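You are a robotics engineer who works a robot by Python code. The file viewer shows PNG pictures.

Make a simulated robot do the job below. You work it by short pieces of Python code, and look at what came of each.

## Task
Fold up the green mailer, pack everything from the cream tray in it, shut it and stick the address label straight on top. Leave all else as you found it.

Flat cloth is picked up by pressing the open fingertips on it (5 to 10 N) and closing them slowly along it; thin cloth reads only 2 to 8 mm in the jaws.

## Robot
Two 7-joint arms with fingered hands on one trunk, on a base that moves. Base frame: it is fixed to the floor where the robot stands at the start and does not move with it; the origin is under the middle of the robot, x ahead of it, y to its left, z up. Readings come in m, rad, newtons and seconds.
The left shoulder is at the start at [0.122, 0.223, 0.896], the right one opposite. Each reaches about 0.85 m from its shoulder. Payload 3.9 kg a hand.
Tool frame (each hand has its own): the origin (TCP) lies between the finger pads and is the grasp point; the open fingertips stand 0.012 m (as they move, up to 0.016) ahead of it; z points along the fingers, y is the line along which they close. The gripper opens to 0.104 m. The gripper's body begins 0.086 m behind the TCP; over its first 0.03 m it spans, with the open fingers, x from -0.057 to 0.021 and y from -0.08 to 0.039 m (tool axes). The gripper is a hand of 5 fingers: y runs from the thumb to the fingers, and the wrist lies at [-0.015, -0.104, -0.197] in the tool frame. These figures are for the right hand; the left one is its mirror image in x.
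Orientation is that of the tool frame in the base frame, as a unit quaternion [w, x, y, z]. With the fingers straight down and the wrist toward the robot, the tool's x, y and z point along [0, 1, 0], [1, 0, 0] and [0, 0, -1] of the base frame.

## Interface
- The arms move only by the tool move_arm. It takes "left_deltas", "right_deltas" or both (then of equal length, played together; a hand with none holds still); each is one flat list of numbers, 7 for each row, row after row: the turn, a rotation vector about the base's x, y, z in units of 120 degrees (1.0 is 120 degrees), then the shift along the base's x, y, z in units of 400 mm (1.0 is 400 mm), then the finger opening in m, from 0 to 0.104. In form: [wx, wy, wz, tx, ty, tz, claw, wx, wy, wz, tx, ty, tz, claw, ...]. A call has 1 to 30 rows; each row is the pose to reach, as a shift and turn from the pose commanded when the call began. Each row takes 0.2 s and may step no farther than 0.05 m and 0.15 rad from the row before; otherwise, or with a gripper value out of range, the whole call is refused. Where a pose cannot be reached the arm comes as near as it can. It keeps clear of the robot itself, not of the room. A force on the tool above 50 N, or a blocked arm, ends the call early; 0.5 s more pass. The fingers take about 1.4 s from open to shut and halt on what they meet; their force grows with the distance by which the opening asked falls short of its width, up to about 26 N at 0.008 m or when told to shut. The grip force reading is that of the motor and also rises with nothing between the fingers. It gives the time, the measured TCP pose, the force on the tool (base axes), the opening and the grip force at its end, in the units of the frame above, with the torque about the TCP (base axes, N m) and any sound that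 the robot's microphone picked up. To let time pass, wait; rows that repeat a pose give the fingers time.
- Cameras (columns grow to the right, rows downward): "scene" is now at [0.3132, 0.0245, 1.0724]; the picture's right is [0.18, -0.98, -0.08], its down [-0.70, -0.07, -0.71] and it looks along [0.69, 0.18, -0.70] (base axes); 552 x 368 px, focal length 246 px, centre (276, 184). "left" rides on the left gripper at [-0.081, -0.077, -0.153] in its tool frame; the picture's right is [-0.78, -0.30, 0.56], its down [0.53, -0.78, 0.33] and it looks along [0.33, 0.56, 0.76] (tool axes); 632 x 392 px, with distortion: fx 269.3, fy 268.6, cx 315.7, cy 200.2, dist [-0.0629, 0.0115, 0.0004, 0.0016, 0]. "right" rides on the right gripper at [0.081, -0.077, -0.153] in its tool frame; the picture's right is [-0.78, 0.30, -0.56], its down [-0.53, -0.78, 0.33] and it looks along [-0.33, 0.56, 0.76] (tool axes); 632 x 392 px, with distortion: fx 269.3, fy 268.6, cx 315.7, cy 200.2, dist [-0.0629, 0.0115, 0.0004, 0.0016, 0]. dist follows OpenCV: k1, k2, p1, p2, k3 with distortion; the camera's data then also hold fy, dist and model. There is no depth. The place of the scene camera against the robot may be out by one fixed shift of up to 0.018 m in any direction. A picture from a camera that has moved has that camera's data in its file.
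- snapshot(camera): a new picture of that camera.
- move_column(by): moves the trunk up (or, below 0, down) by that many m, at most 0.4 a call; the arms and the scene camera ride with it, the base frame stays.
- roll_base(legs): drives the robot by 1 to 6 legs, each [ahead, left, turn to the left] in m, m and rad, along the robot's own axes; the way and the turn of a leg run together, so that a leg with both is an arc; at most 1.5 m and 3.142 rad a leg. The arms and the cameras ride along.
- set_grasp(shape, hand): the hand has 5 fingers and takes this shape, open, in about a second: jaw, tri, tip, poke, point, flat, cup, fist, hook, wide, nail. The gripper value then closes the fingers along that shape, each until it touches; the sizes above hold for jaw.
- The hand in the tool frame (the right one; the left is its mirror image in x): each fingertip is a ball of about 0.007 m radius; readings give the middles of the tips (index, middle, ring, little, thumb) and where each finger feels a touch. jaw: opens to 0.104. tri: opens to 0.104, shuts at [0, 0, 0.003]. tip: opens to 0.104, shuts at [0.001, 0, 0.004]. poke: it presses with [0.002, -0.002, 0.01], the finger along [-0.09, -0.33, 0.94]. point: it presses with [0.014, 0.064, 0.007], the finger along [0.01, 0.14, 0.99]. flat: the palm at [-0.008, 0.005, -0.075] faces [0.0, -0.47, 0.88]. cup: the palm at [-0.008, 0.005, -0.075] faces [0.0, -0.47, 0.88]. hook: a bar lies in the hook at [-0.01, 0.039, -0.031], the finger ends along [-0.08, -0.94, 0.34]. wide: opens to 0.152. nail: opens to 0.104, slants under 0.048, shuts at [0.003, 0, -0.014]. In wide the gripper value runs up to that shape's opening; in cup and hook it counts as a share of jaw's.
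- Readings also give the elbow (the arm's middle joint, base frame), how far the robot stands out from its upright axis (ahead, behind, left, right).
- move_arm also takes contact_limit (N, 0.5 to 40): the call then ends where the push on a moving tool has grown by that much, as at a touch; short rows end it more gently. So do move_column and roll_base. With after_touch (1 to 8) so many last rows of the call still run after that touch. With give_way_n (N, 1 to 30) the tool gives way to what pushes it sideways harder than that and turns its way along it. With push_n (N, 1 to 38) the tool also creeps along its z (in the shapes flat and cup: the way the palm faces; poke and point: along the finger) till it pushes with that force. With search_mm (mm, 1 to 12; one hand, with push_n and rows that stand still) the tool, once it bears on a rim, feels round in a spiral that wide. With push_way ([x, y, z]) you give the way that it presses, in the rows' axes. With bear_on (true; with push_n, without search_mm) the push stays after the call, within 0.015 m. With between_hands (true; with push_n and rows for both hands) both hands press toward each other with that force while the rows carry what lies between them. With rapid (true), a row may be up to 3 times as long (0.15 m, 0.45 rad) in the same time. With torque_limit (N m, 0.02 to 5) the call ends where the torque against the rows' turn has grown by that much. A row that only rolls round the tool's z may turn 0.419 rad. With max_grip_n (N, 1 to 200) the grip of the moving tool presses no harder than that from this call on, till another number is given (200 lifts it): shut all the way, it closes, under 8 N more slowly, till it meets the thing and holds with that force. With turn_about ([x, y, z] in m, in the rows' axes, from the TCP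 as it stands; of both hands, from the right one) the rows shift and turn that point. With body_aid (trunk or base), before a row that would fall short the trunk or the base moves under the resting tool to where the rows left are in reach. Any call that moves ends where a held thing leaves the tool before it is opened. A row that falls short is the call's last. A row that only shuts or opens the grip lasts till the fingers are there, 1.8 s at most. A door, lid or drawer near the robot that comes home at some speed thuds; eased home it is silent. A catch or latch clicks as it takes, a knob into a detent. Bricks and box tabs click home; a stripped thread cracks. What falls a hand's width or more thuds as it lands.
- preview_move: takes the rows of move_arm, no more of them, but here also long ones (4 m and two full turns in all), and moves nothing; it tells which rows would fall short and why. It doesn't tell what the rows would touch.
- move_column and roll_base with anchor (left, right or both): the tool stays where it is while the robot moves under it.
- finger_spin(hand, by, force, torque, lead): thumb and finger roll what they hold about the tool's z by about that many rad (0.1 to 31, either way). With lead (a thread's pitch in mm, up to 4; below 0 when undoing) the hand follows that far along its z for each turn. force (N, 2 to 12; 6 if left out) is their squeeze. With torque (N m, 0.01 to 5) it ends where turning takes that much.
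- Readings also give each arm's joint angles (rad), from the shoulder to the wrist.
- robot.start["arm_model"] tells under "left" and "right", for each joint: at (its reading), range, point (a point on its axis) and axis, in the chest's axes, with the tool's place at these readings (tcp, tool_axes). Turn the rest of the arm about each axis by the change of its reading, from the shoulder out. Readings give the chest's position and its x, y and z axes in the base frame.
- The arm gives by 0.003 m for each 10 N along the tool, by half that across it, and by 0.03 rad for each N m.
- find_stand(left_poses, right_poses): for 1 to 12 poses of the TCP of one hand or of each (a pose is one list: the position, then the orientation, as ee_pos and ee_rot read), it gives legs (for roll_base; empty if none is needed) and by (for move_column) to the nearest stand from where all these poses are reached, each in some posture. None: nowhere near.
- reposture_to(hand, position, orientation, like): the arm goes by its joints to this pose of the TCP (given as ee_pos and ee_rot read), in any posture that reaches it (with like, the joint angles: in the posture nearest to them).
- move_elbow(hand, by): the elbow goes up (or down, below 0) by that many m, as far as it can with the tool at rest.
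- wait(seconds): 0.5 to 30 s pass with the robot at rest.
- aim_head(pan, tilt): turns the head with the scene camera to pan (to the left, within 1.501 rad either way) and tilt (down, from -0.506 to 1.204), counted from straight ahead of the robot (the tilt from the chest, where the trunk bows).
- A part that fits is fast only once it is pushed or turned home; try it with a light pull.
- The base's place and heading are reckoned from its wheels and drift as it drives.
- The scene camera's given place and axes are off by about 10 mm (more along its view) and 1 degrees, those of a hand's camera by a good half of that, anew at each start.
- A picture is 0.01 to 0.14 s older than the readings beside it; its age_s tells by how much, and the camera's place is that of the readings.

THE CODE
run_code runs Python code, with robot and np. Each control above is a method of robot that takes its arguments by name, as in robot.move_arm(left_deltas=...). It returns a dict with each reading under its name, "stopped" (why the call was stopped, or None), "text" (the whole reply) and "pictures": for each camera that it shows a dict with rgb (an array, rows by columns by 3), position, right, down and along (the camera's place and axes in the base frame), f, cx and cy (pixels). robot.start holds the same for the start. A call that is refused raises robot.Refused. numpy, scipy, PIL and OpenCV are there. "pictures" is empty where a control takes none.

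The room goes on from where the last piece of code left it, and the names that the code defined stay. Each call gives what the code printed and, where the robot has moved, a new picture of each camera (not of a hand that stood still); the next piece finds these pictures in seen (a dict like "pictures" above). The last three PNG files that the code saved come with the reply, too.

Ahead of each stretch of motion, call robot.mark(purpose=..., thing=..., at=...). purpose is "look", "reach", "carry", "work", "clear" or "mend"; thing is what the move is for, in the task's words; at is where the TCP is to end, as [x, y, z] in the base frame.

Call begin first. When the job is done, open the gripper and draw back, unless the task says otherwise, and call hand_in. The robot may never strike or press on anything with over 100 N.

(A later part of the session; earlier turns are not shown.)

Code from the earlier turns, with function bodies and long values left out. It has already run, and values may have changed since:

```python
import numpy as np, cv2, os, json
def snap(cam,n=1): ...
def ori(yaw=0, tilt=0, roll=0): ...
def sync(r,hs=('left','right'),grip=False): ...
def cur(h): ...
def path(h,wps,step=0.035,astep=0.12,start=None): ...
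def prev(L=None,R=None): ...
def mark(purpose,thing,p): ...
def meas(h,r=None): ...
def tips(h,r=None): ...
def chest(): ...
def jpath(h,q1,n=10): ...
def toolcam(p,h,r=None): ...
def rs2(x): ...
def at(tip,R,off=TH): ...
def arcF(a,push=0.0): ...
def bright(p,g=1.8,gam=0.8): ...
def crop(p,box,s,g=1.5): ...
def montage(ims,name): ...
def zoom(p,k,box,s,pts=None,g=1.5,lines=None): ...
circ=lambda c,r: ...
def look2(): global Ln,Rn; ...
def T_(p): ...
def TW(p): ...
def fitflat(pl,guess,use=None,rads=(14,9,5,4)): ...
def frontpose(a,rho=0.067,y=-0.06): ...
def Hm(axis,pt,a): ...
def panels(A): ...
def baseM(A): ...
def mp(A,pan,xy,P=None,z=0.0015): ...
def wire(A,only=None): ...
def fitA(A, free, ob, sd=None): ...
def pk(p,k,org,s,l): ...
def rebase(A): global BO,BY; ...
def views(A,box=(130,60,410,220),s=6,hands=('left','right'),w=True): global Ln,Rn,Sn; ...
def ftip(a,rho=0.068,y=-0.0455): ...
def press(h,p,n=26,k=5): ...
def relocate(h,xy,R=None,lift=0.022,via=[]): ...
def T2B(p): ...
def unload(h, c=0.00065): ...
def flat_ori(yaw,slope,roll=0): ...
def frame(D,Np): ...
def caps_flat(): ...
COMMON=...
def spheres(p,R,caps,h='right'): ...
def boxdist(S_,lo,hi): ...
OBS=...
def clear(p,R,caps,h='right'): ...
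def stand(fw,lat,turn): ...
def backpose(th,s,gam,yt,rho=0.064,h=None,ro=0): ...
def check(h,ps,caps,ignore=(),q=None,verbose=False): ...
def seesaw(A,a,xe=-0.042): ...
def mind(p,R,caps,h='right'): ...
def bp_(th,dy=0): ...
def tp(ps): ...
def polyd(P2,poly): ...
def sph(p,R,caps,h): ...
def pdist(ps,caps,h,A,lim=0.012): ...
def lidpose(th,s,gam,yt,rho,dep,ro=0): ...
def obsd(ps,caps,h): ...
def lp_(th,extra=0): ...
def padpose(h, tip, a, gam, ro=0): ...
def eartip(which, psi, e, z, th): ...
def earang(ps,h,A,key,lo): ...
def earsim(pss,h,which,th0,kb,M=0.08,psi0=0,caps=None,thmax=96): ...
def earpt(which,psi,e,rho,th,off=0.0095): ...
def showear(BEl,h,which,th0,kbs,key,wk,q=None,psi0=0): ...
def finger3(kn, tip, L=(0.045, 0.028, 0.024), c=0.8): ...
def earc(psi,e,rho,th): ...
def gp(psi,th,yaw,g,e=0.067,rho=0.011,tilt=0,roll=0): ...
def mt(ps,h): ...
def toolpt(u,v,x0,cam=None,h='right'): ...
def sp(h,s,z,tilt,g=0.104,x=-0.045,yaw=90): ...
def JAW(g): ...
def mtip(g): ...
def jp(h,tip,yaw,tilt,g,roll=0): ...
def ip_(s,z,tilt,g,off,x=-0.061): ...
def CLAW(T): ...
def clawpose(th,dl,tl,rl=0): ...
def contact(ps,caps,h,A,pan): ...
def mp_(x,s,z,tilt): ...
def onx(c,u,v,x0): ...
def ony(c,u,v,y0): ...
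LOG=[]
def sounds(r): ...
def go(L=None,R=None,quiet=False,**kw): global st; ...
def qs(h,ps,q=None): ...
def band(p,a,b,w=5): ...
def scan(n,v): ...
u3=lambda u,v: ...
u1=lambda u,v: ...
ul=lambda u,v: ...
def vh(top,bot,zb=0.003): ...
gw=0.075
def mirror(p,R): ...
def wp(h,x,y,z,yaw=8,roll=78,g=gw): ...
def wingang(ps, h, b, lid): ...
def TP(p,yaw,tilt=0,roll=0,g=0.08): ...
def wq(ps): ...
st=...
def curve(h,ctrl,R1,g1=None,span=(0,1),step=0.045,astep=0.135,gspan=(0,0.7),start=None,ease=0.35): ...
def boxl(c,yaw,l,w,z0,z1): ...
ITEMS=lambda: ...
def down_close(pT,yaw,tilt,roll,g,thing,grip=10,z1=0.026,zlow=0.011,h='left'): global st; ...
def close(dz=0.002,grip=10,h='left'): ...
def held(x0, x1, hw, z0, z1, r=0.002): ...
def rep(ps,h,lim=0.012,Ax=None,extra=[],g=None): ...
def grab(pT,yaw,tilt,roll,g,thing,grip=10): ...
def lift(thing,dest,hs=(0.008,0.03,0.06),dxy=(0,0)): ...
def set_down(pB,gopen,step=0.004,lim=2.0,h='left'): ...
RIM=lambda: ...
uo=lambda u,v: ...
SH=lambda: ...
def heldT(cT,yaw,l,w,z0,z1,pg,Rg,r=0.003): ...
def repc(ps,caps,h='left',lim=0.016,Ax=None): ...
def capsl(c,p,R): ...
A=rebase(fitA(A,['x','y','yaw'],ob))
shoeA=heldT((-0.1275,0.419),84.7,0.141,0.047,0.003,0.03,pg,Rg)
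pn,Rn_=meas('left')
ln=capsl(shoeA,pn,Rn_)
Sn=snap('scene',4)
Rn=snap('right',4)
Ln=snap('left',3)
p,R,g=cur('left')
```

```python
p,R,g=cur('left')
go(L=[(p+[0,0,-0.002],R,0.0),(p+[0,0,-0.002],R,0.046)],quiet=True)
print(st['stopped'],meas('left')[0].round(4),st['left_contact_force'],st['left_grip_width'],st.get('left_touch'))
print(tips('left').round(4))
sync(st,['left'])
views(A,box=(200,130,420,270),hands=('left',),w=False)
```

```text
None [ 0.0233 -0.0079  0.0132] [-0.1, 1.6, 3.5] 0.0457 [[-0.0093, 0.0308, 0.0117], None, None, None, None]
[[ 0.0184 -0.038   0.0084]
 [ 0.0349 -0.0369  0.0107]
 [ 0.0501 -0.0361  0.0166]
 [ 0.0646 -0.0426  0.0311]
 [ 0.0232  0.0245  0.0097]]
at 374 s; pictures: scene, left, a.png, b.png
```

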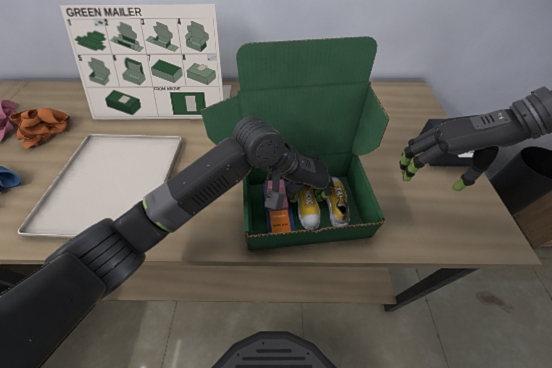

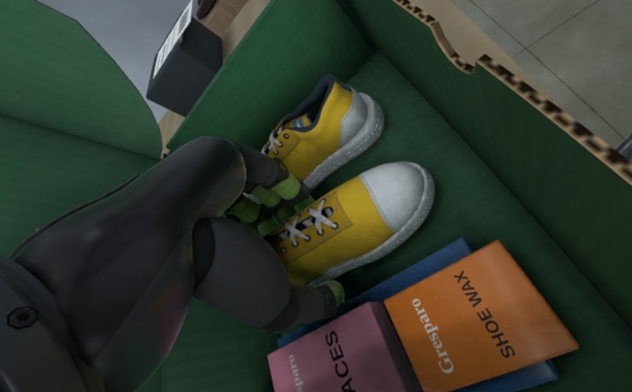

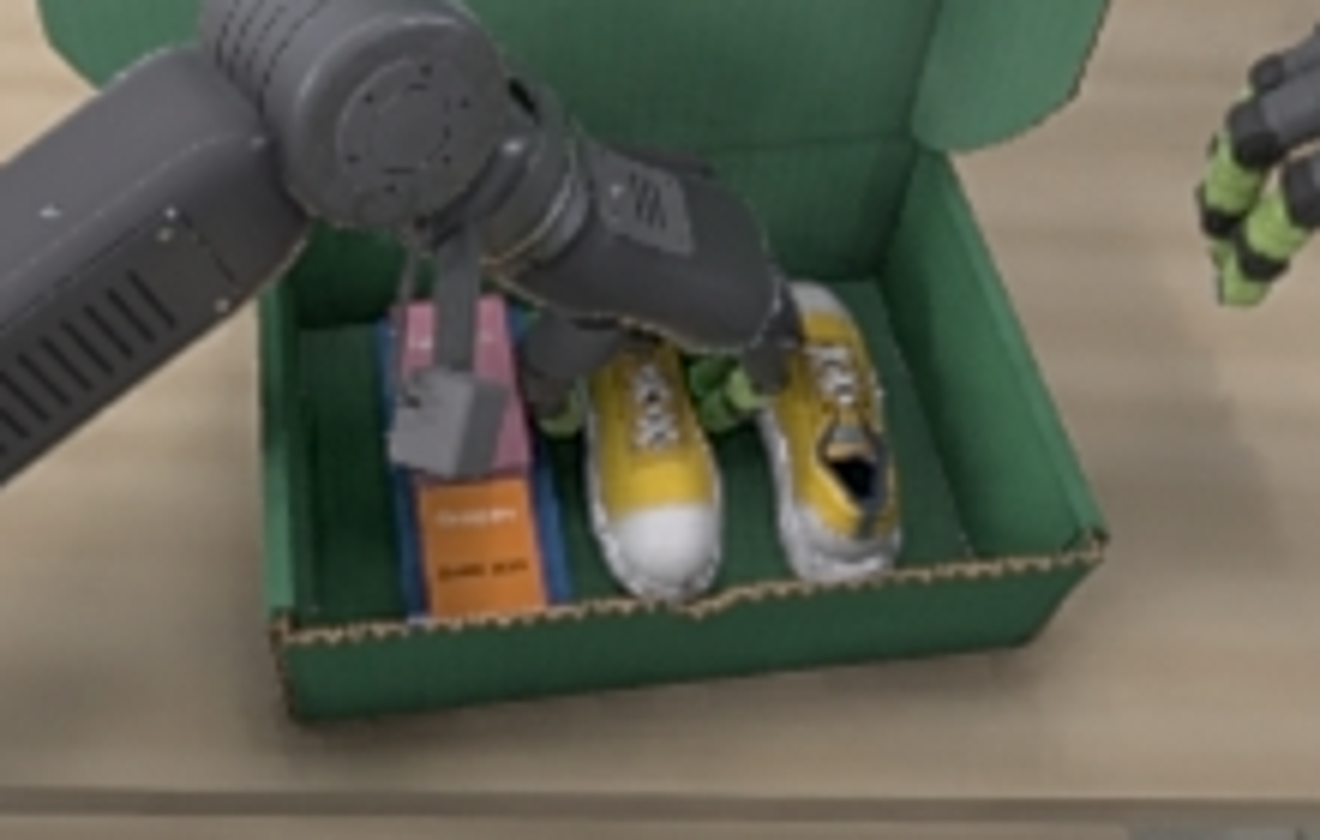

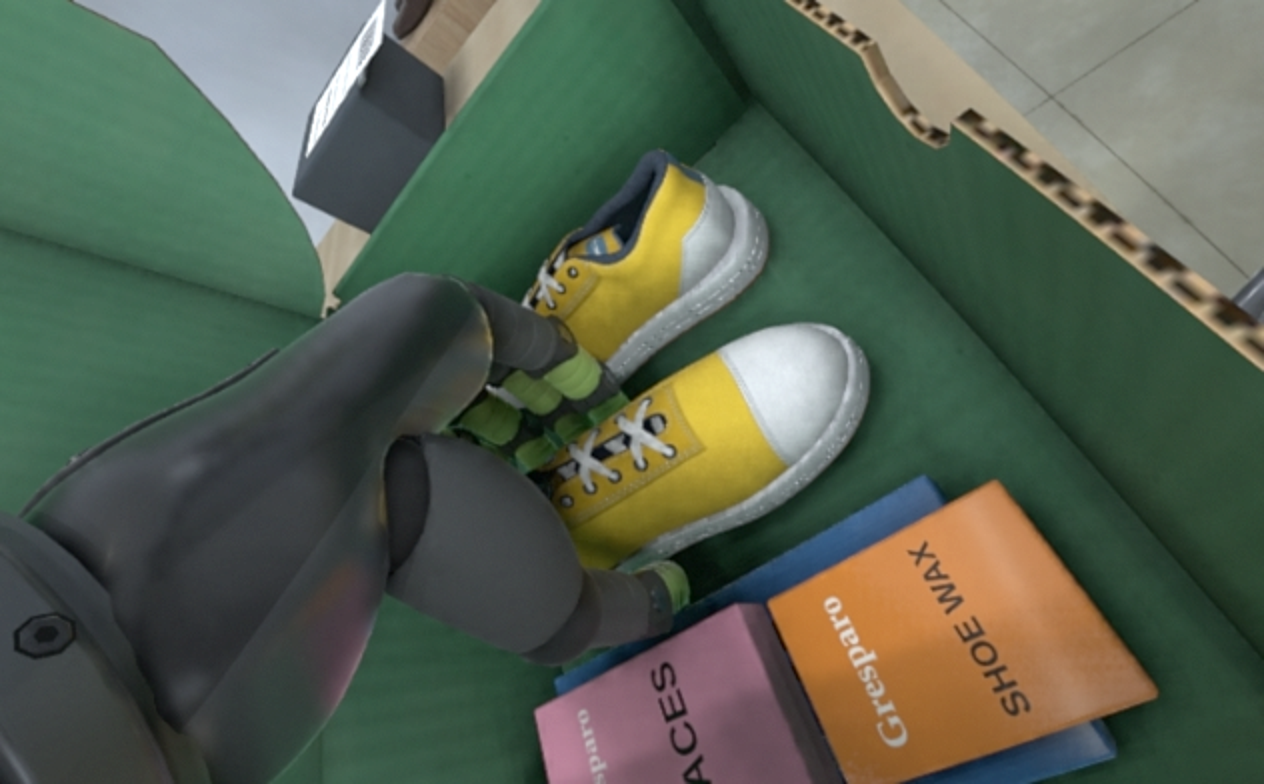

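```python
print(COMMON)
for c in JAW(0.03): print(np.round(c[0],3),np.round(c[1],3),c[2])
print(cur('right'),st['right_joint angles'],st['left_joint angles'])
for ro in (0,8,15,-8,-15):
  for tl in (0,8,-5):
    R=ori(90,tl,ro)
    p=np.array([-0.045,-0.130,0.014])
    print(ro,tl,(p+R@np.array([-0.015,-0.104,-0.197])).round(3),pdist((p,R,0.02),JAW(0.02),'right',A,0.03),obsd((p,R,0.02),JAW(0.02),'right'))
```

```text
[((-0.015, -0.055, -0.131), (-0.015, -0.075, -0.158), 0.033), ((-0.015, -0.104, -0.197), (-0.015, -0.104, -0.197), 0.052), ((0.081, -0.08, -0.158), (0.084, -0.086, -0.166), 0.022)]
[ 0.008  0.02  -0.07 ] [ 0.006  0.036 -0.037] 0.009
[ 0.006  0.036 -0.037] [ 0.006  0.027 -0.014] 0.008
[ 0.006  0.027 -0.014] [0.006 0.022 0.004] 0.007
[-0.011  0.02  -0.07 ] [-0.011  0.036 -0.037] 0.009
[-0.011  0.036 -0.037] [-0.011  0.027 -0.014] 0.008
[-0.011  0.027 -0.014] [-0.011  0.022  0.004] 0.007
[-0.029  0.02  -0.07 ] [-0.028  0.036 -0.039] 0.009
[-0.028  0.036 -0.039] [-0.028  0.028 -0.017] 0.008
[-0.028  0.028 -0.017] [-0.028  0.023  0.   ] 0.007
[-0.046  0.02  -0.07 ] [-0.042  0.034 -0.045] 0.009
[-0.042  0.034 -0.045] [-0.042  0.028 -0.028] 0.008
[-0.042  0.028 -0.028] [-0.042  0.024 -0.014] 0.007
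[ 0.002 -0.033 -0.024] [ 0.    -0.023  0.003] 0.008
[ 0.005 -0.042 -0.055] [ 0.002 -0.033 -0.024] 0.01
[ 0.008 -0.035 -0.1  ] [ 0.005 -0.042 -0.055] 0.014
[ 0.003  0.012 -0.088] [ 0.    -0.04  -0.122] 0.014
[-0.019  0.012 -0.088] [-0.018 -0.04  -0.122] 0.014
[-0.041  0.012 -0.088] [-0.035 -0.04  -0.122] 0.014
(array([-0.0512, -0.2082,  0.15  ]), array([[-0.9396,  0.3377, -0.0551],
       [ 0.3307,  0.9376,  0.1074],
       [ 0.0879,  0.0827, -0.9927]]), 0.075) [0.689, 0.969, -0.265, 1.742, 1.759, -1.637, -0.791] [0.904, 0.148, -0.96, 1.491, 0.979, -1.239, -0.536]
0 0 [-0.03  -0.234  0.211] {'base': (1.5, 2.9, '+'), 'f': (29.1, 2.9, '+'), 'feR': (9.0, 12.9, '-'), 'beR': (13.2, 11.9, '+'), 'sR': (6.0, 12.9, '-'), 'iR': (5.5, 2.9, '-')} {'table': (3.0, 2.9)}
0 8 [-0.03  -0.26   0.195] {'base': (3.9, 2.9, '+'), 'f': (29.3, 2.9, '+'), 'feR': (1.5, 0.0, '+'), 'beR': (9.0, 9.2, '+'), 'sR': (3.8, 9.0, '+'), 'iR': (-2.9, 9.0, '-')} {'table': (0.5, 12.9)}
0 -5 [-0.03  -0.216  0.219] {'base': (0.0, 2.9, '+'), 'f': (29.0, 2.9, '+'), 'feR': (9.1, 2.9, '+'), 'beR': (14.2, 11.9, '+'), 'sR': (6.2, 12.9, '-'), 'iR': (5.1, 2.9, '-')} {'table': (1.5, 2.9)}
8 0 [-0.003 -0.234  0.207] {'base': (0.0, 5.9, '+'), 'f': (28.6, 2.9, '+'), 'feR': (8.8, 15.0, '+'), 'beR': (11.1, 9.0, '+'), 'wR': (26.2, 17.4, '-'), 'sR': (3.7, 17.1, '+'), 'iR': (-0.2, 17.0, '-')} {'table': (1.5, 5.9)}
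8 8 [-0.005 -0.26   0.191] {'base': (2.4, 5.9, '+'), 'f': (29.2, 2.9, '+'), 'feR': (1.7, 0.0, '+'), 'beR': (2.6, 9.0, '+'), 'sR': (-1.7, 17.0, '+'), 'iR': (-3.4, 6.0, '-')} {'table': (0.6, 12.9)}
8 -5 [-0.002 -0.216  0.215] {'base': (-1.4, 5.9, '+'), 'f': (28.3, 2.9, '+'), 'feR': (9.1, 2.9, '+'), 'beR': (13.6, 11.9, '+'), 'wR': (23.0, 17.7, '-'), 'sR': (6.2, 12.9, '-'), 'iR': (3.4, 17.1, '-')} {'table': (0.1, 5.9)}
15 0 [ 0.02  -0.234  0.2  ] {'base': (-1.6, 8.9, '+'), 'f': (28.4, 2.9, '+'), 'feR': (9.0, 12.9, '-'), 'beR': (2.9, 17.1, '+'), 'wR': (20.5, 17.5, '-'), 'sR': (-2.3, 17.1, '+'), 'iR': (-6.1, 17.1, '-')} {'table': (-0.1, 8.9)}
15 8 [ 0.016 -0.26   0.185] {'base': (0.8, 8.9, '+'), 'f': (29.2, 2.9, '+'), 'feR': (1.7, 0.0, '+'), 'beR': (-0.9, 17.0, '-'), 'wR': (26.7, 17.2, '-'), 'sR': (-8.4, 17.0, '+'), 'iR': (-7.7, 17.0, '+')} {'table': (0.7, 12.9)}
15 -5 [ 0.023 -0.216  0.208] {'base': (-3.1, 8.9, '+'), 'f': (27.9, 2.9, '+'), 'feR': (9.1, 2.9, '+'), 'beR': (6.6, 17.1, '+'), 'wR': (15.1, 18.0, '-'), 'sR': (2.2, 17.2, '+'), 'iR': (-2.1, 17.1, '-')} {'table': (-1.6, 8.9)}
-8 0 [-0.058 -0.234  0.211] {'base': (0.7, 2.9, '+'), 'f': (20.8, 0.0, '+'), 'feR': (8.0, 15.0, '+'), 'beR': (14.5, 11.9, '+'), 'sR': (6.0, 12.9, '-'), 'iR': (4.3, 15.0, '-')} {'table': (2.2, 2.9)}
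-8 8 [-0.055 -0.26   0.195] {'base': (3.1, 2.9, '+'), 'f': (20.7, 0.0, '+'), 'feR': (0.9, 0.0, '+'), 'beR': (13.0, 11.9, '+'), 'sR': (3.5, 15.0, '+'), 'iR': (-3.4, 0.0, '-')} {'table': (0.6, 12.9)}
-8 -5 [-0.059 -0.216  0.219] {'base': (-0.7, 2.9, '+'), 'f': (21.0, 0.0, '+'), 'feR': (9.1, 2.9, '+'), 'beR': (15.2, 11.9, '+'), 'sR': (6.2, 12.9, '-'), 'iR': (5.1, 2.9, '-')} {'table': (0.8, 2.9)}
-15 0 [-0.081 -0.234  0.208] {'base': (0.1, 2.9, '+'), 'f': (12.5, 15.0, '+'), 'feR': (5.9, 15.0, '+'), 'beR': (16.1, 11.9, '+'), 'sR': (5.9, 15.1, '+'), 'iR': (2.1, 15.0, '-')} {'table': (1.6, 2.9)}
-15 8 [-0.077 -0.26   0.192] {'base': (2.4, 2.9, '+'), 'f': (12.1, 0.0, '+'), 'feR': (0.6, 0.0, '+'), 'beR': (15.0, 11.9, '+'), 'sR': (1.0, 15.0, '+'), 'iR': (-3.4, 0.0, '-')} {'table': (0.7, 12.9)}
-15 -5 [-0.084 -0.216  0.216] {'base': (-1.3, 2.9, '+'), 'f': (12.1, 15.0, '+'), 'feR': (9.1, 2.9, '+'), 'beR': (16.7, 11.9, '+'), 'sR': (6.2, 12.9, '-'), 'iR': (5.1, 2.9, '-')} {'table': (0.2, 2.9)}
at 374 s; pictures: none, as the robot has not moved
```

```python
sync(st)
p0,R0,g0=cur('left')
Pw=wp('left',0.112,-0.228,0.141,10)
L1=[(p0+[0,0,z],R0,0.046) for z in (0.008,0.028,0.058)]
L2=curve('left',[p0+[-0.003,0,0.11],[-0.02,0.10,0.155],[0.0,0.235,0.15],Pw[0]],Pw[1],gw,span=(0.12,0.9),gspan=(0.2,0.8),start=L1[-1])
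Lp=L1+L2
rep(Lp,'left',0.025);q=qs('left',Lp)
RH=ori(90,2,-4)
Rp=curve('right',[[-0.045,-0.16,0.15],[-0.040,-0.129,0.108]],RH,0.024)
rep(Rp,'right',0.03);qs('right',Rp+path('right',[([-0.04,-0.129,0.014],None,None)],start=Rp[-1]))
S=[(0.118,-0.178,9),(0.088,-0.177,9),(0.058,-0.169,8),(0.041,-0.151,4),(0.039,-0.128,0),(0.047,-0.104,-3),(0.059,-0.087,-6),(0.074,-0.075,-8)]
ps=[wp('left',x,y,0.141,a) for x,y,a in S]
qs('left',ps,q)
for s,p_ in zip(S,ps): print(s,wingang(p_,'left',A['b'],A['lid']),{k:v for k,v in pdist(p_,JAW(gw),'left',A,0.02).items() if k!='wL'})
print(robot.start['arm_model']['left'])
```

```text
22 rows; near {'base': (8.0, 2.9, 0), 'b': (18.9, 11.9, 0), 'lid': (22.9, 11.9, 2), 'table': (9.5, 2.9, 0), 'wL': (20.6, 2.9, 20)}
0 [ 0.023 -0.008  0.021] [ 0.97  0.18 -1.03  1.49  1.04 -1.2  -0.5 ] 0.0 0.0 [-0.13  0.36  0.16]
1 [ 0.023 -0.008  0.041] [ 1.04  0.21 -1.09  1.51  1.1  -1.18 -0.44] 0.0 0.0 [-0.11  0.36  0.17]
2 [ 0.023 -0.008  0.071] [ 1.13  0.22 -1.12  1.54  1.16 -1.19 -0.39] 0.0 0.0 [-0.1   0.37  0.2 ]
3 [ 0.022 -0.007  0.084] [ 1.18  0.24 -1.16  1.56  1.2  -1.18 -0.36] 0.0 0.0 [-0.09  0.37  0.21]
4 [ 0.02  -0.004  0.097] [ 1.22  0.26 -1.18  1.58  1.24 -1.18 -0.33] 0.0 0.0 [-0.09  0.38  0.23]
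5 [0.017 0.003 0.111] [ 1.23  0.3  -1.16  1.62  1.29 -1.16 -0.27] 0.0 0.0 [-0.09  0.39  0.23]
6 [0.012 0.014 0.123] [ 1.21  0.36 -1.13  1.66  1.35 -1.13 -0.19] 0.0 0.0 [-0.09  0.41  0.23]
7 [0.007 0.029 0.133] [ 1.17  0.43 -1.08  1.72  1.39 -1.1  -0.11] 0.0 0.0 [-0.1   0.43  0.22]
8 [0.    0.046 0.139] [ 1.12  0.5  -1.03  1.78  1.43 -1.06 -0.04] 0.0 0.0 [-0.12  0.46  0.21]
9 [-0.006  0.064  0.144] [ 1.05  0.58 -0.97  1.83  1.47 -1.02  0.02] 0.0 0.0 [-0.13  0.48  0.2 ]
10 [-0.01   0.084  0.148] [ 0.98  0.65 -0.9   1.88  1.51 -0.99  0.07] 0.0 0.0 [-0.15  0.5   0.19]
11 [-0.013  0.104  0.151] [ 0.89  0.71 -0.82  1.91  1.56 -0.95  0.1 ] 0.0 0.0 [-0.17  0.52  0.18]
12 [-0.013  0.125  0.152] [ 0.79  0.76 -0.73  1.94  1.62 -0.92  0.13] 0.0 0.0 [-0.2   0.54  0.17]
13 [-0.012  0.146  0.153] [ 0.67  0.8  -0.62  1.95  1.67 -0.9   0.15] 0.0 0.0 [-0.22  0.55  0.16]
14 [-0.01   0.166  0.153] [ 0.55  0.81 -0.49  1.95  1.71 -0.9   0.17] 0.0 0.0 [-0.24  0.56  0.15]
15 [-0.006  0.186  0.152] [ 0.43  0.79 -0.36  1.94  1.74 -0.91  0.2 ] 0.0 0.0 [-0.27  0.56  0.14]
16 [0.002 0.203 0.151] [ 0.34  0.74 -0.23  1.92  1.75 -0.94  0.24] 0.0 0.0 [-0.28  0.55  0.12]
17 [0.013 0.218 0.151] [ 0.28  0.67 -0.13  1.89  1.73 -0.98  0.3 ] 0.0 0.0 [-0.3   0.54  0.1 ]
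18 [0.027 0.228 0.151] [ 0.25  0.61 -0.05  1.86  1.7  -1.    0.38] 0.0 0.0 [-0.3   0.52  0.09]
19 [0.042 0.233 0.152] [ 0.24  0.55 -0.01  1.83  1.66 -1.    0.47] 0.0 0.0 [-0.31  0.51  0.08]
20 [0.056 0.236 0.152] [ 0.28  0.52  0.01  1.78  1.64 -1.04  0.47] 0.0 0.0 [-0.29  0.49  0.08]
21 [0.068 0.237 0.153] [ 0.32  0.49  0.02  1.73  1.63 -1.07  0.45] 0.0 0.0 [-0.28  0.49  0.08]
3 rows; near {'wR': (20.0, 9.4, 1), 'feR': (20.7, 12.9, 2), 'sR': (17.3, 12.9, 2), 'iR': (18.7, 2.9, 2)}
0 [-0.048 -0.183  0.146] [ 0.83  1.02 -0.51  1.77  1.82 -1.52 -0.86] 0.0 0.0 [-0.33 -0.39  0.23]
1 [-0.043 -0.15   0.13 ] [ 0.9   0.99 -0.67  1.8   1.8  -1.45 -0.93] 0.0 0.0 [-0.31 -0.38  0.23]
2 [-0.04  -0.129  0.108] [ 0.94  0.96 -0.78  1.81  1.78 -1.41 -1.02] 0.0 0.0 [-0.3  -0.38  0.23]
3 [-0.04  -0.129  0.077] [ 0.9   0.96 -0.83  1.79  1.76 -1.34 -1.08] 0.0 0.0 [-0.31 -0.38  0.23]
4 [-0.04  -0.129  0.045] [ 0.86  0.95 -0.86  1.76  1.73 -1.29 -1.13] 0.0 0.0 [-0.31 -0.37  0.22]
5 [-0.04  -0.129  0.014] [ 0.81  0.93 -0.87  1.72  1.7  -1.25 -1.18] 0.0 0.0 [-0.31 -0.37  0.2 ]
0 [0.074 0.187 0.153] [ 0.36  0.42 -0.08  1.77  1.49 -0.98  0.54] 0.0 0.0 [-0.27  0.46  0.07]
1 [0.044 0.186 0.153] [ 0.27  0.45 -0.07  1.88  1.48 -0.96  0.59] 0.0 0.0 [-0.3   0.47  0.06]
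2 [0.014 0.177 0.153] [ 0.18  0.46 -0.07  2.01  1.42 -0.91  0.66] 0.0 0.0 [-0.32  0.48  0.06]
3 [-0.003  0.156  0.153] [ 0.11  0.44 -0.13  2.12  1.23 -0.82  0.81] 0.0 0.0 [-0.34  0.48  0.05]
4 [-0.005  0.13   0.153] [ 0.1   0.38 -0.2   2.18  0.99 -0.77  0.96] 0.0 0.0 [-0.35  0.46  0.05]
5 [0.002 0.103 0.153] [ 0.13  0.3  -0.27  2.17  0.8  -0.77  1.07] 0.0 0.0 [-0.34  0.43  0.04]
6 [0.015 0.084 0.153] [ 0.16  0.24 -0.32  2.15  0.64 -0.76  1.16] 0.0 0.0 [-0.34  0.41  0.03]
7 [0.03  0.07  0.153] [ 0.2   0.2  -0.36  2.1   0.54 -0.75  1.22] 0.0 0.0 [-0.32  0.39  0.03]
(0.118, -0.178, 9) (-8, 2.9) {}
(0.088, -0.177, 9) (24, 2.9) {}
(0.058, -0.169, 8) (53, 2.9) {}
(0.041, -0.151, 4) (74, 2.9) {}
(0.039, -0.128, 0) (96, 2.9) {}
(0.047, -0.104, -3) (120, 2.9) {}
(0.059, -0.087, -6) (141, 2.9) {}
(0.074, -0.075, -8) (161, 2.9) {'lid': (11.1, 6.9, '+')}
{'at': [2.49565, 0.68138, -1.02521, 1.45875, 1.40185, -2.01394, 0.71087], 'range': [[-1.15192, 2.96706], [-0.40143, 2.56563], [-2.56563, 2.56563], [0.03491, 2.51327], [-2.86234, 2.86234], [-2.00713, 2.00713], [-3.00197, 3.00197]], 'point': [[0.0369, 0.1535, -0.0002], [0.0369, 0.223, -0.0002], [0.0826, 0.2849, 0.0609], [0.1875, 0.4161, 0.2183], [0.1931, 0.373, 0.3071], [0.1848, 0.2519, 0.473], [0.2329, 0.2519, 0.4462]], 'axis': [[0.0, -1.0, 0.0], [-0.8005, 0.0, 0.5993], [-0.4655, -0.6298, -0.6218], [0.8802, -0.4031, -0.2507], [0.0401, 0.5893, -0.8069], [-0.3182, -0.758, -0.5694], [-0.8729, -0.0001, 0.488]], 'slides': [False, False, False, False, False, False, False], 'tcp': [0.36, 0.2369, 0.3347], 'tool_axes': [[-0.0002, 1.0, -0.0001], [0.915, 0.0002, 0.4034], [0.4034, 0.0, -0.915]]}
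at 374 s; pictures: none, as the robot has not moved
```

```python
mark('clear','shoe',L1[-1][0])
go(L=L1,quiet=True);print(st['stopped'],st['left_contact_force'],st.get('left_touch'))
if not st['stopped'] and st['left_contact_force'][2]>-1.5:
    L2=curve('left',[p0+[-0.003,0,0.11],[-0.02,0.10,0.155],[0.0,0.235,0.15],Pw[0]],Pw[1],gw,span=(0.08,0.9),gspan=(0.2,0.8),astep=0.145)
    Rp=curve('right',[[-0.045,-0.16,0.15],[-0.040,-0.129,0.108]],RH,0.024,step=0.008)
    mark('reach','green mailer',Pw[0])
    go(L=L2,R=Rp)
views(A,box=(170,20,490,280),s=4)
```

```text
None [-0.4, 0.0, -0.9] None
t 378.8 stopped None
left B [0.0686 0.2384 0.154 ] F [ 0.4 -0.2  0.2] M [0.0, 0.02, -0.03] w 0.076 gf 0.1 wide q [0.319, 0.49, 0.024, 1.749, 1.621, -1.072, 0.464] el [-0.28  0.49  0.07]
right B [-0.0389 -0.128   0.1094] F [-0.5  0.8  0. ] M [0.02, -0.01, 0.0] w 0.0229 gf 0.0 wide q [0.744, 0.792, -0.438, 1.824, 1.616, -1.632, -0.99] el [-0.3  -0.34  0.18]
  >> left joints allow a turn about the tool's z of: [1.92, -2.793]
  >> right joints allow a turn about the tool's z of: [2.094, -2.443]
at 379 s; pictures: scene, right, left, a.png, b.png, c.png
```

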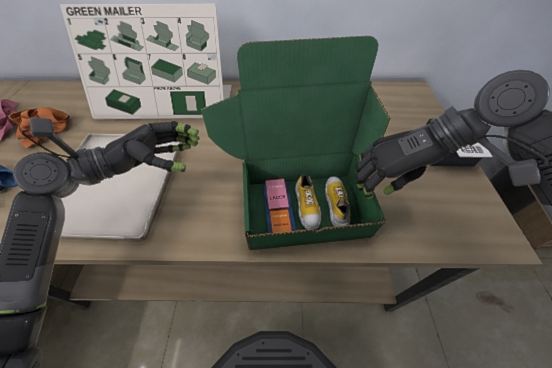

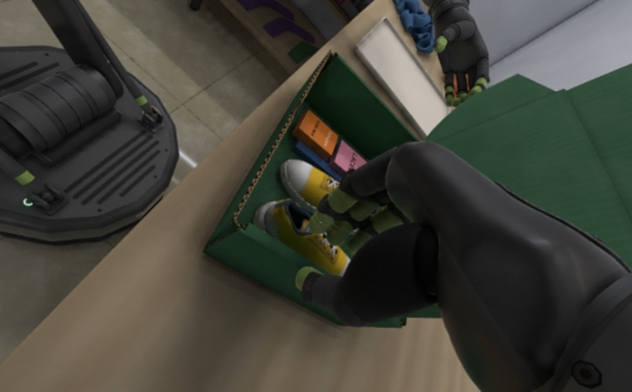

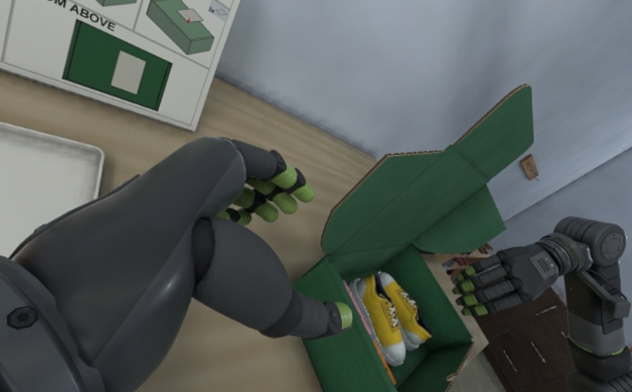

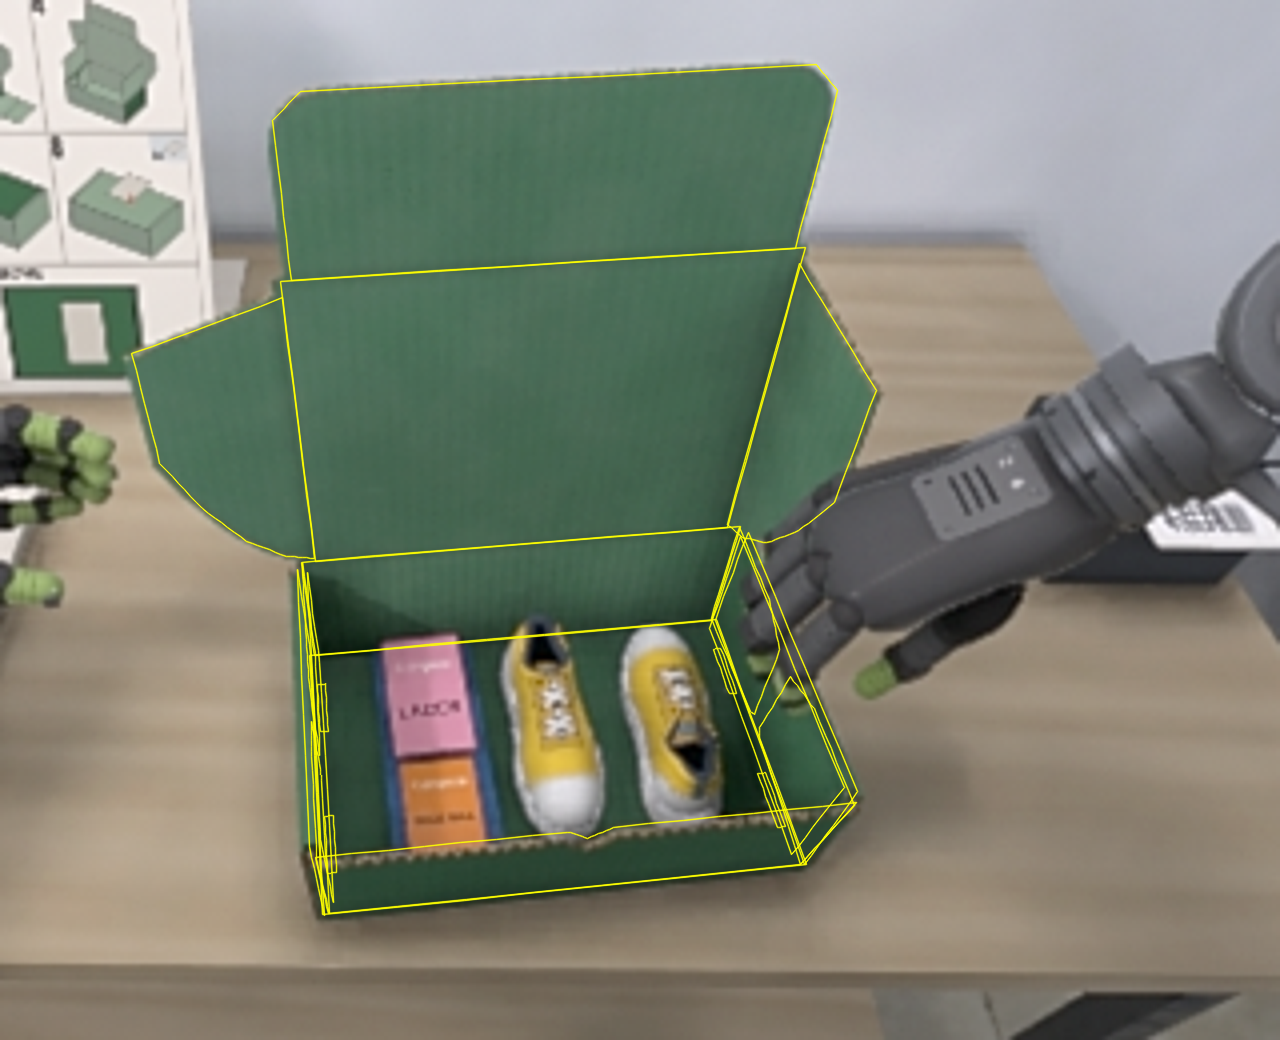

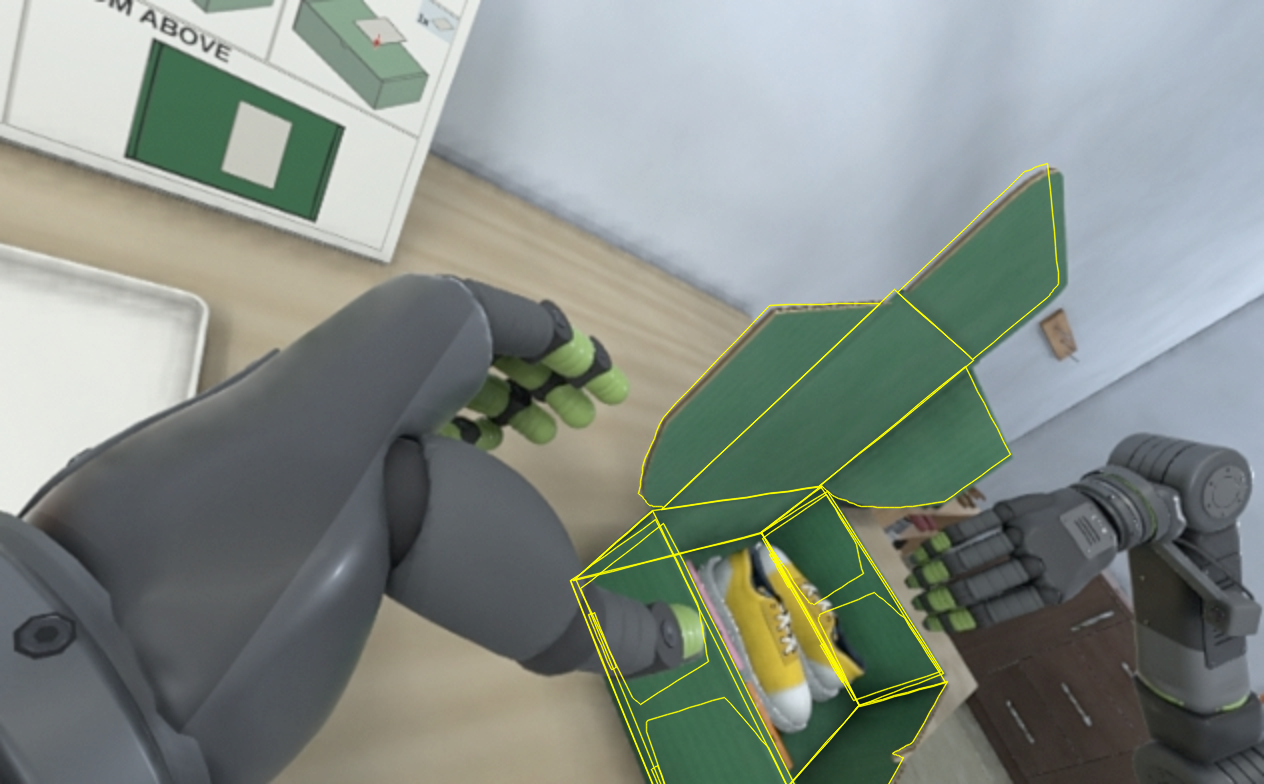

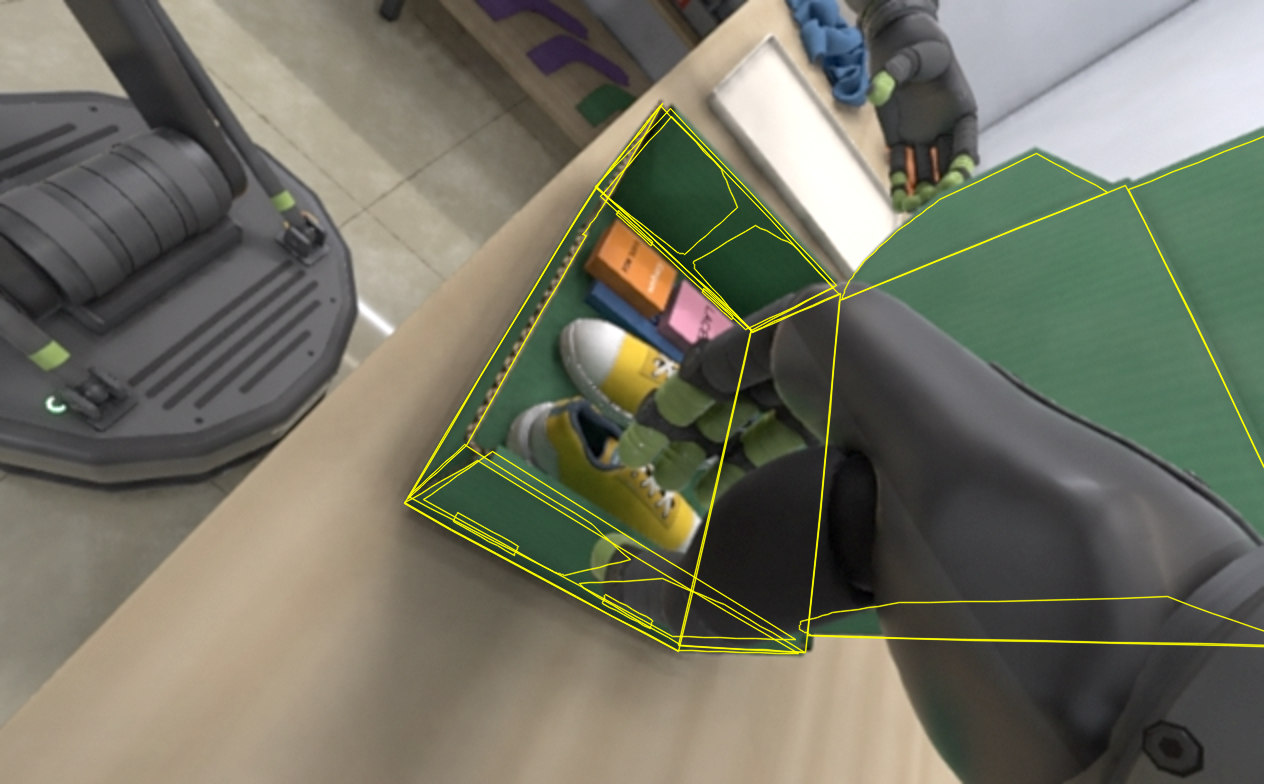

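```python
Lb=snap('left',6)
zoom(Lb,'left',(0,0,260,150),5,None,1.1,None).save('a.png')
Sb=snap('scene',6)
zoom(Sb,'scene',(55,0,235,125),7,None,1.1,None).save('b.png')
```

```text
at 379 s; pictures: a.png, b.png
```

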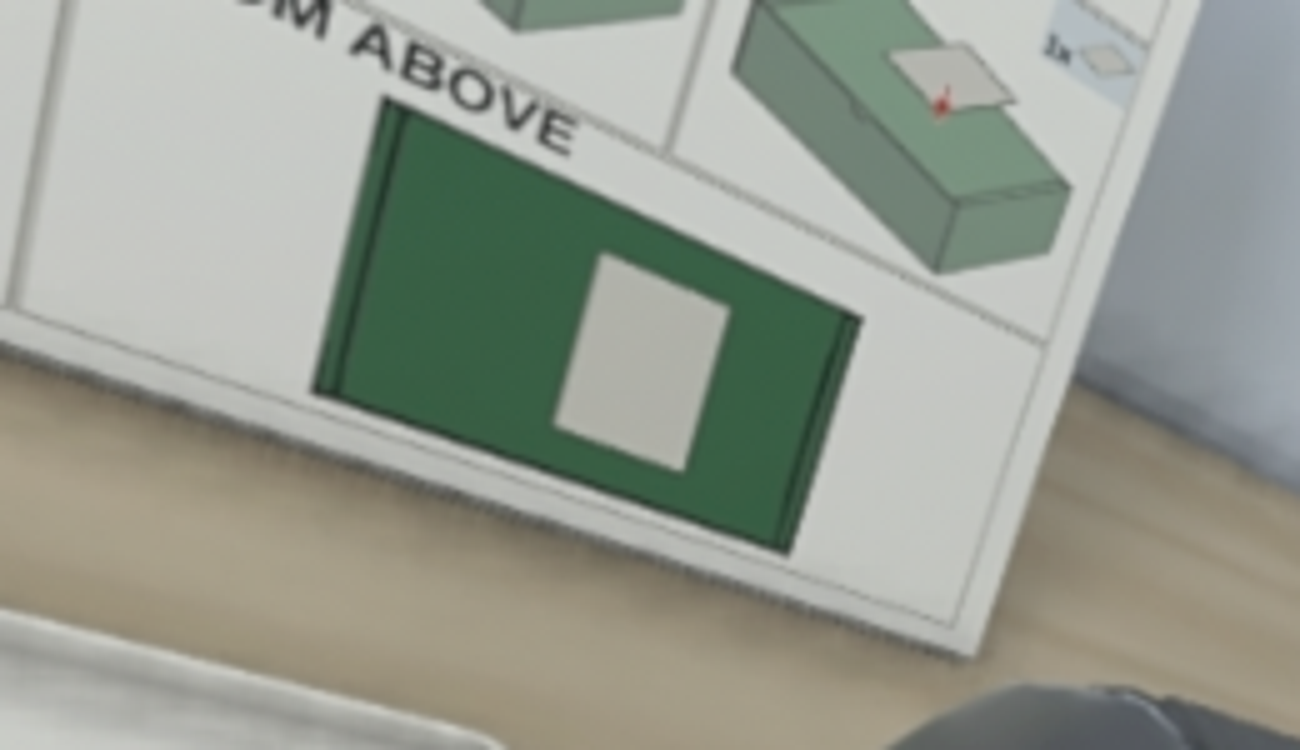

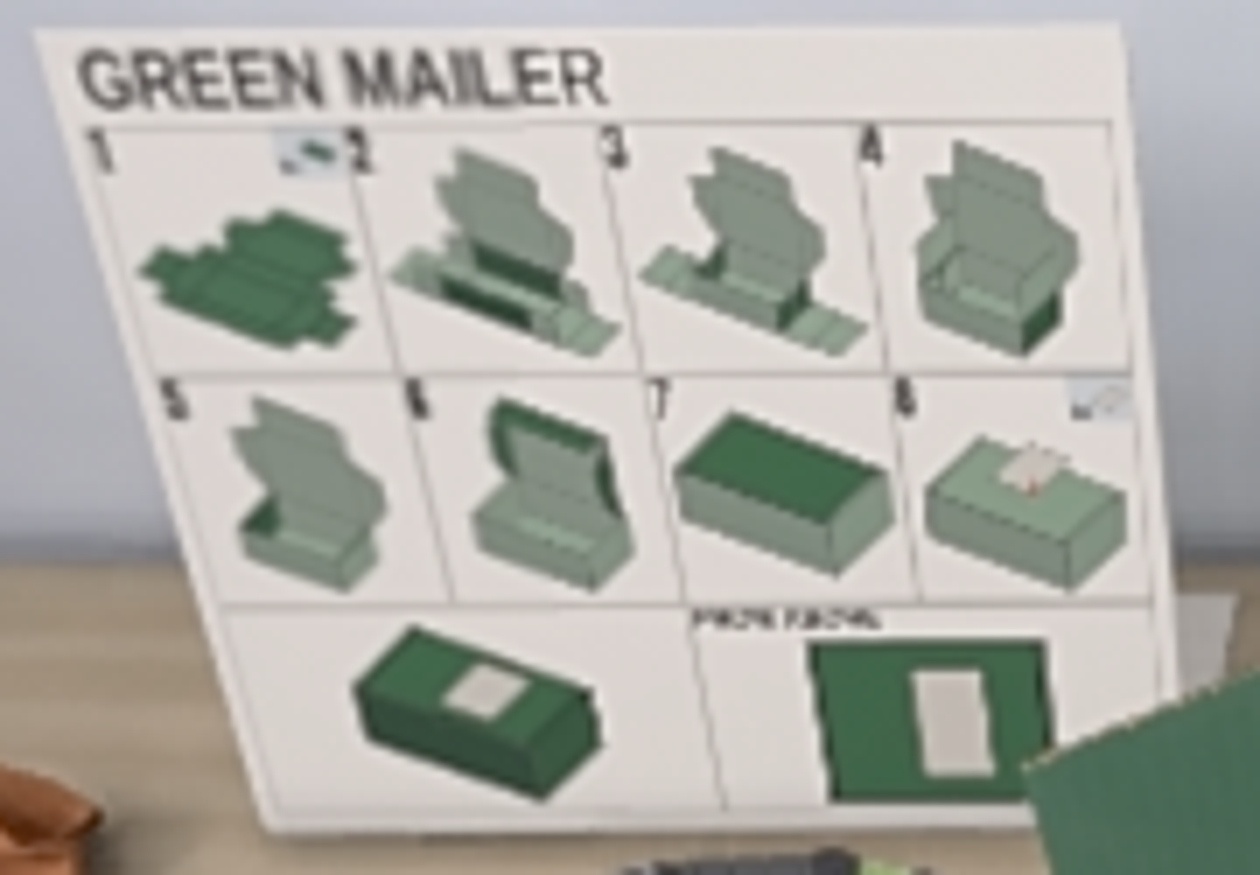

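```python
def und(p,uv):
    K=np.array([[p['f'],0,p['cx']],[0,p['fy'],p['cy']],[0,0,1]])
    return cv2.undistortPoints(np.array(uv,float).reshape(-1,1,2),K,np.array(p['dist'])).reshape(-1,2)
bx=np.array([(386,95),(863,317),(789,555),(311,391)])/5
lb=np.array([(601,251),(731,307),(684,472),(553,425)])/5
Hh=cv2.getPerspectiveTransform(und(Lb,bx).astype('f4'),np.array([(0.087,0.133),(0.087,-0.133),(-0.087,-0.133),(-0.087,0.133)],'f4'))
o=cv2.perspectiveTransform(und(Lb,lb).reshape(-1,1,2),Hh).reshape(-1,2);print(o.round(4),o.mean(0))
bx=np.array([(808,641),(1047,640),(1061,800),(832,801)]);lb=np.array([(912,670),(982,670),(994,776),(925,776)])
Hh=cv2.getPerspectiveTransform(bx.astype('f4'),np.array([(0.087,0.133),(0.087,-0.133),(-0.087,-0.133),(-0.087,0.133)],'f4'))
o=cv2.perspectiveTransform(lb.astype(float).reshape(-1,1,2),Hh).reshape(-1,2);print(o.round(4),o.mean(0))
```

```text
[[ 0.0555  0.0181]
 [ 0.0563 -0.0569]
 [-0.057  -0.0581]
 [-0.0574  0.0175]] [-0.0007 -0.0199]
[[ 0.0561  0.0213]
 [ 0.0558 -0.0572]
 [-0.0596 -0.0581]
 [-0.0593  0.0215]] [-0.0018 -0.0181]
at 379 s; pictures: none, as the robot has not moved
```

```python
sync(st)
Lp=path('left',[wp('left',0.119,-0.205,0.141,10),wp('left',0.118,-0.178,0.141,9)],step=0.016)
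Rp=path('right',[([-0.040,-0.1305,0.085],RH,0.022),([-0.040,-0.1305,0.022],RH,0.018,0.022)])
rep(Lp,'left',0.02);rep(Rp,'right',0.02)
mark('reach','green mailer',Rp[-1][0])
go(L=Lp,R=Rp)
print(st.get('right_touch'),st.get('left_touch'));print(tips('right').round(4))
views(A,box=(170,20,490,280),s=4)
```

```text
4 rows; near {'wL': (6.8, 2.9, 3)}
4 rows; near {'feR': (8.1, 2.9, 3), 'sR': (5.4, 12.9, 3), 'iR': (4.1, 2.9, 3), 'beR': (10.4, 11.9, 3), 'base': (9.7, 2.9, 3), 'table': (10.4, 12.9, 3)}
!! off left 0.0043 0.003
t 380.3 stopped None
left B [0.0736 0.1827 0.1508] F [ 0.3 -0.5  0.4] M [-0.02, -0.02, 0.0] w 0.0761 gf 0.0 wide q [0.349, 0.414, -0.082, 1.787, 1.477, -0.979, 0.548] el [-0.27  0.46  0.07]
right B [-0.0418 -0.1301  0.0239] F [-0.  -0.4  1.2] M [0.0, 0.0, 0.01] w 0.0175 gf 3.3 wide q [0.593, 0.773, -0.48, 1.749, 1.515, -1.504, -1.148] el [-0.32 -0.33  0.15]
  >> right_touch: [[0.0064, 0.0069, 0.0031], -, -, -, [0.0008, -0.0023, 0.0008]]
  >> left joints allow a turn about the tool's z of: [2.094, -3.142]
  >> right joints allow a turn about the tool's z of: [2.793, -2.443]
[[0.0064, 0.0069, 0.0031], None, None, None, [0.0008, -0.0023, 0.0008]] None
[[-0.0477 -0.1165  0.0206]
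 [-0.0303 -0.1155  0.0223]
 [-0.0135 -0.1167  0.0258]
 [-0.0008 -0.1133  0.0395]
 [-0.0431 -0.139   0.0226]]
at 380 s; pictures: scene, right, left, a.png, b.png, c.png
```

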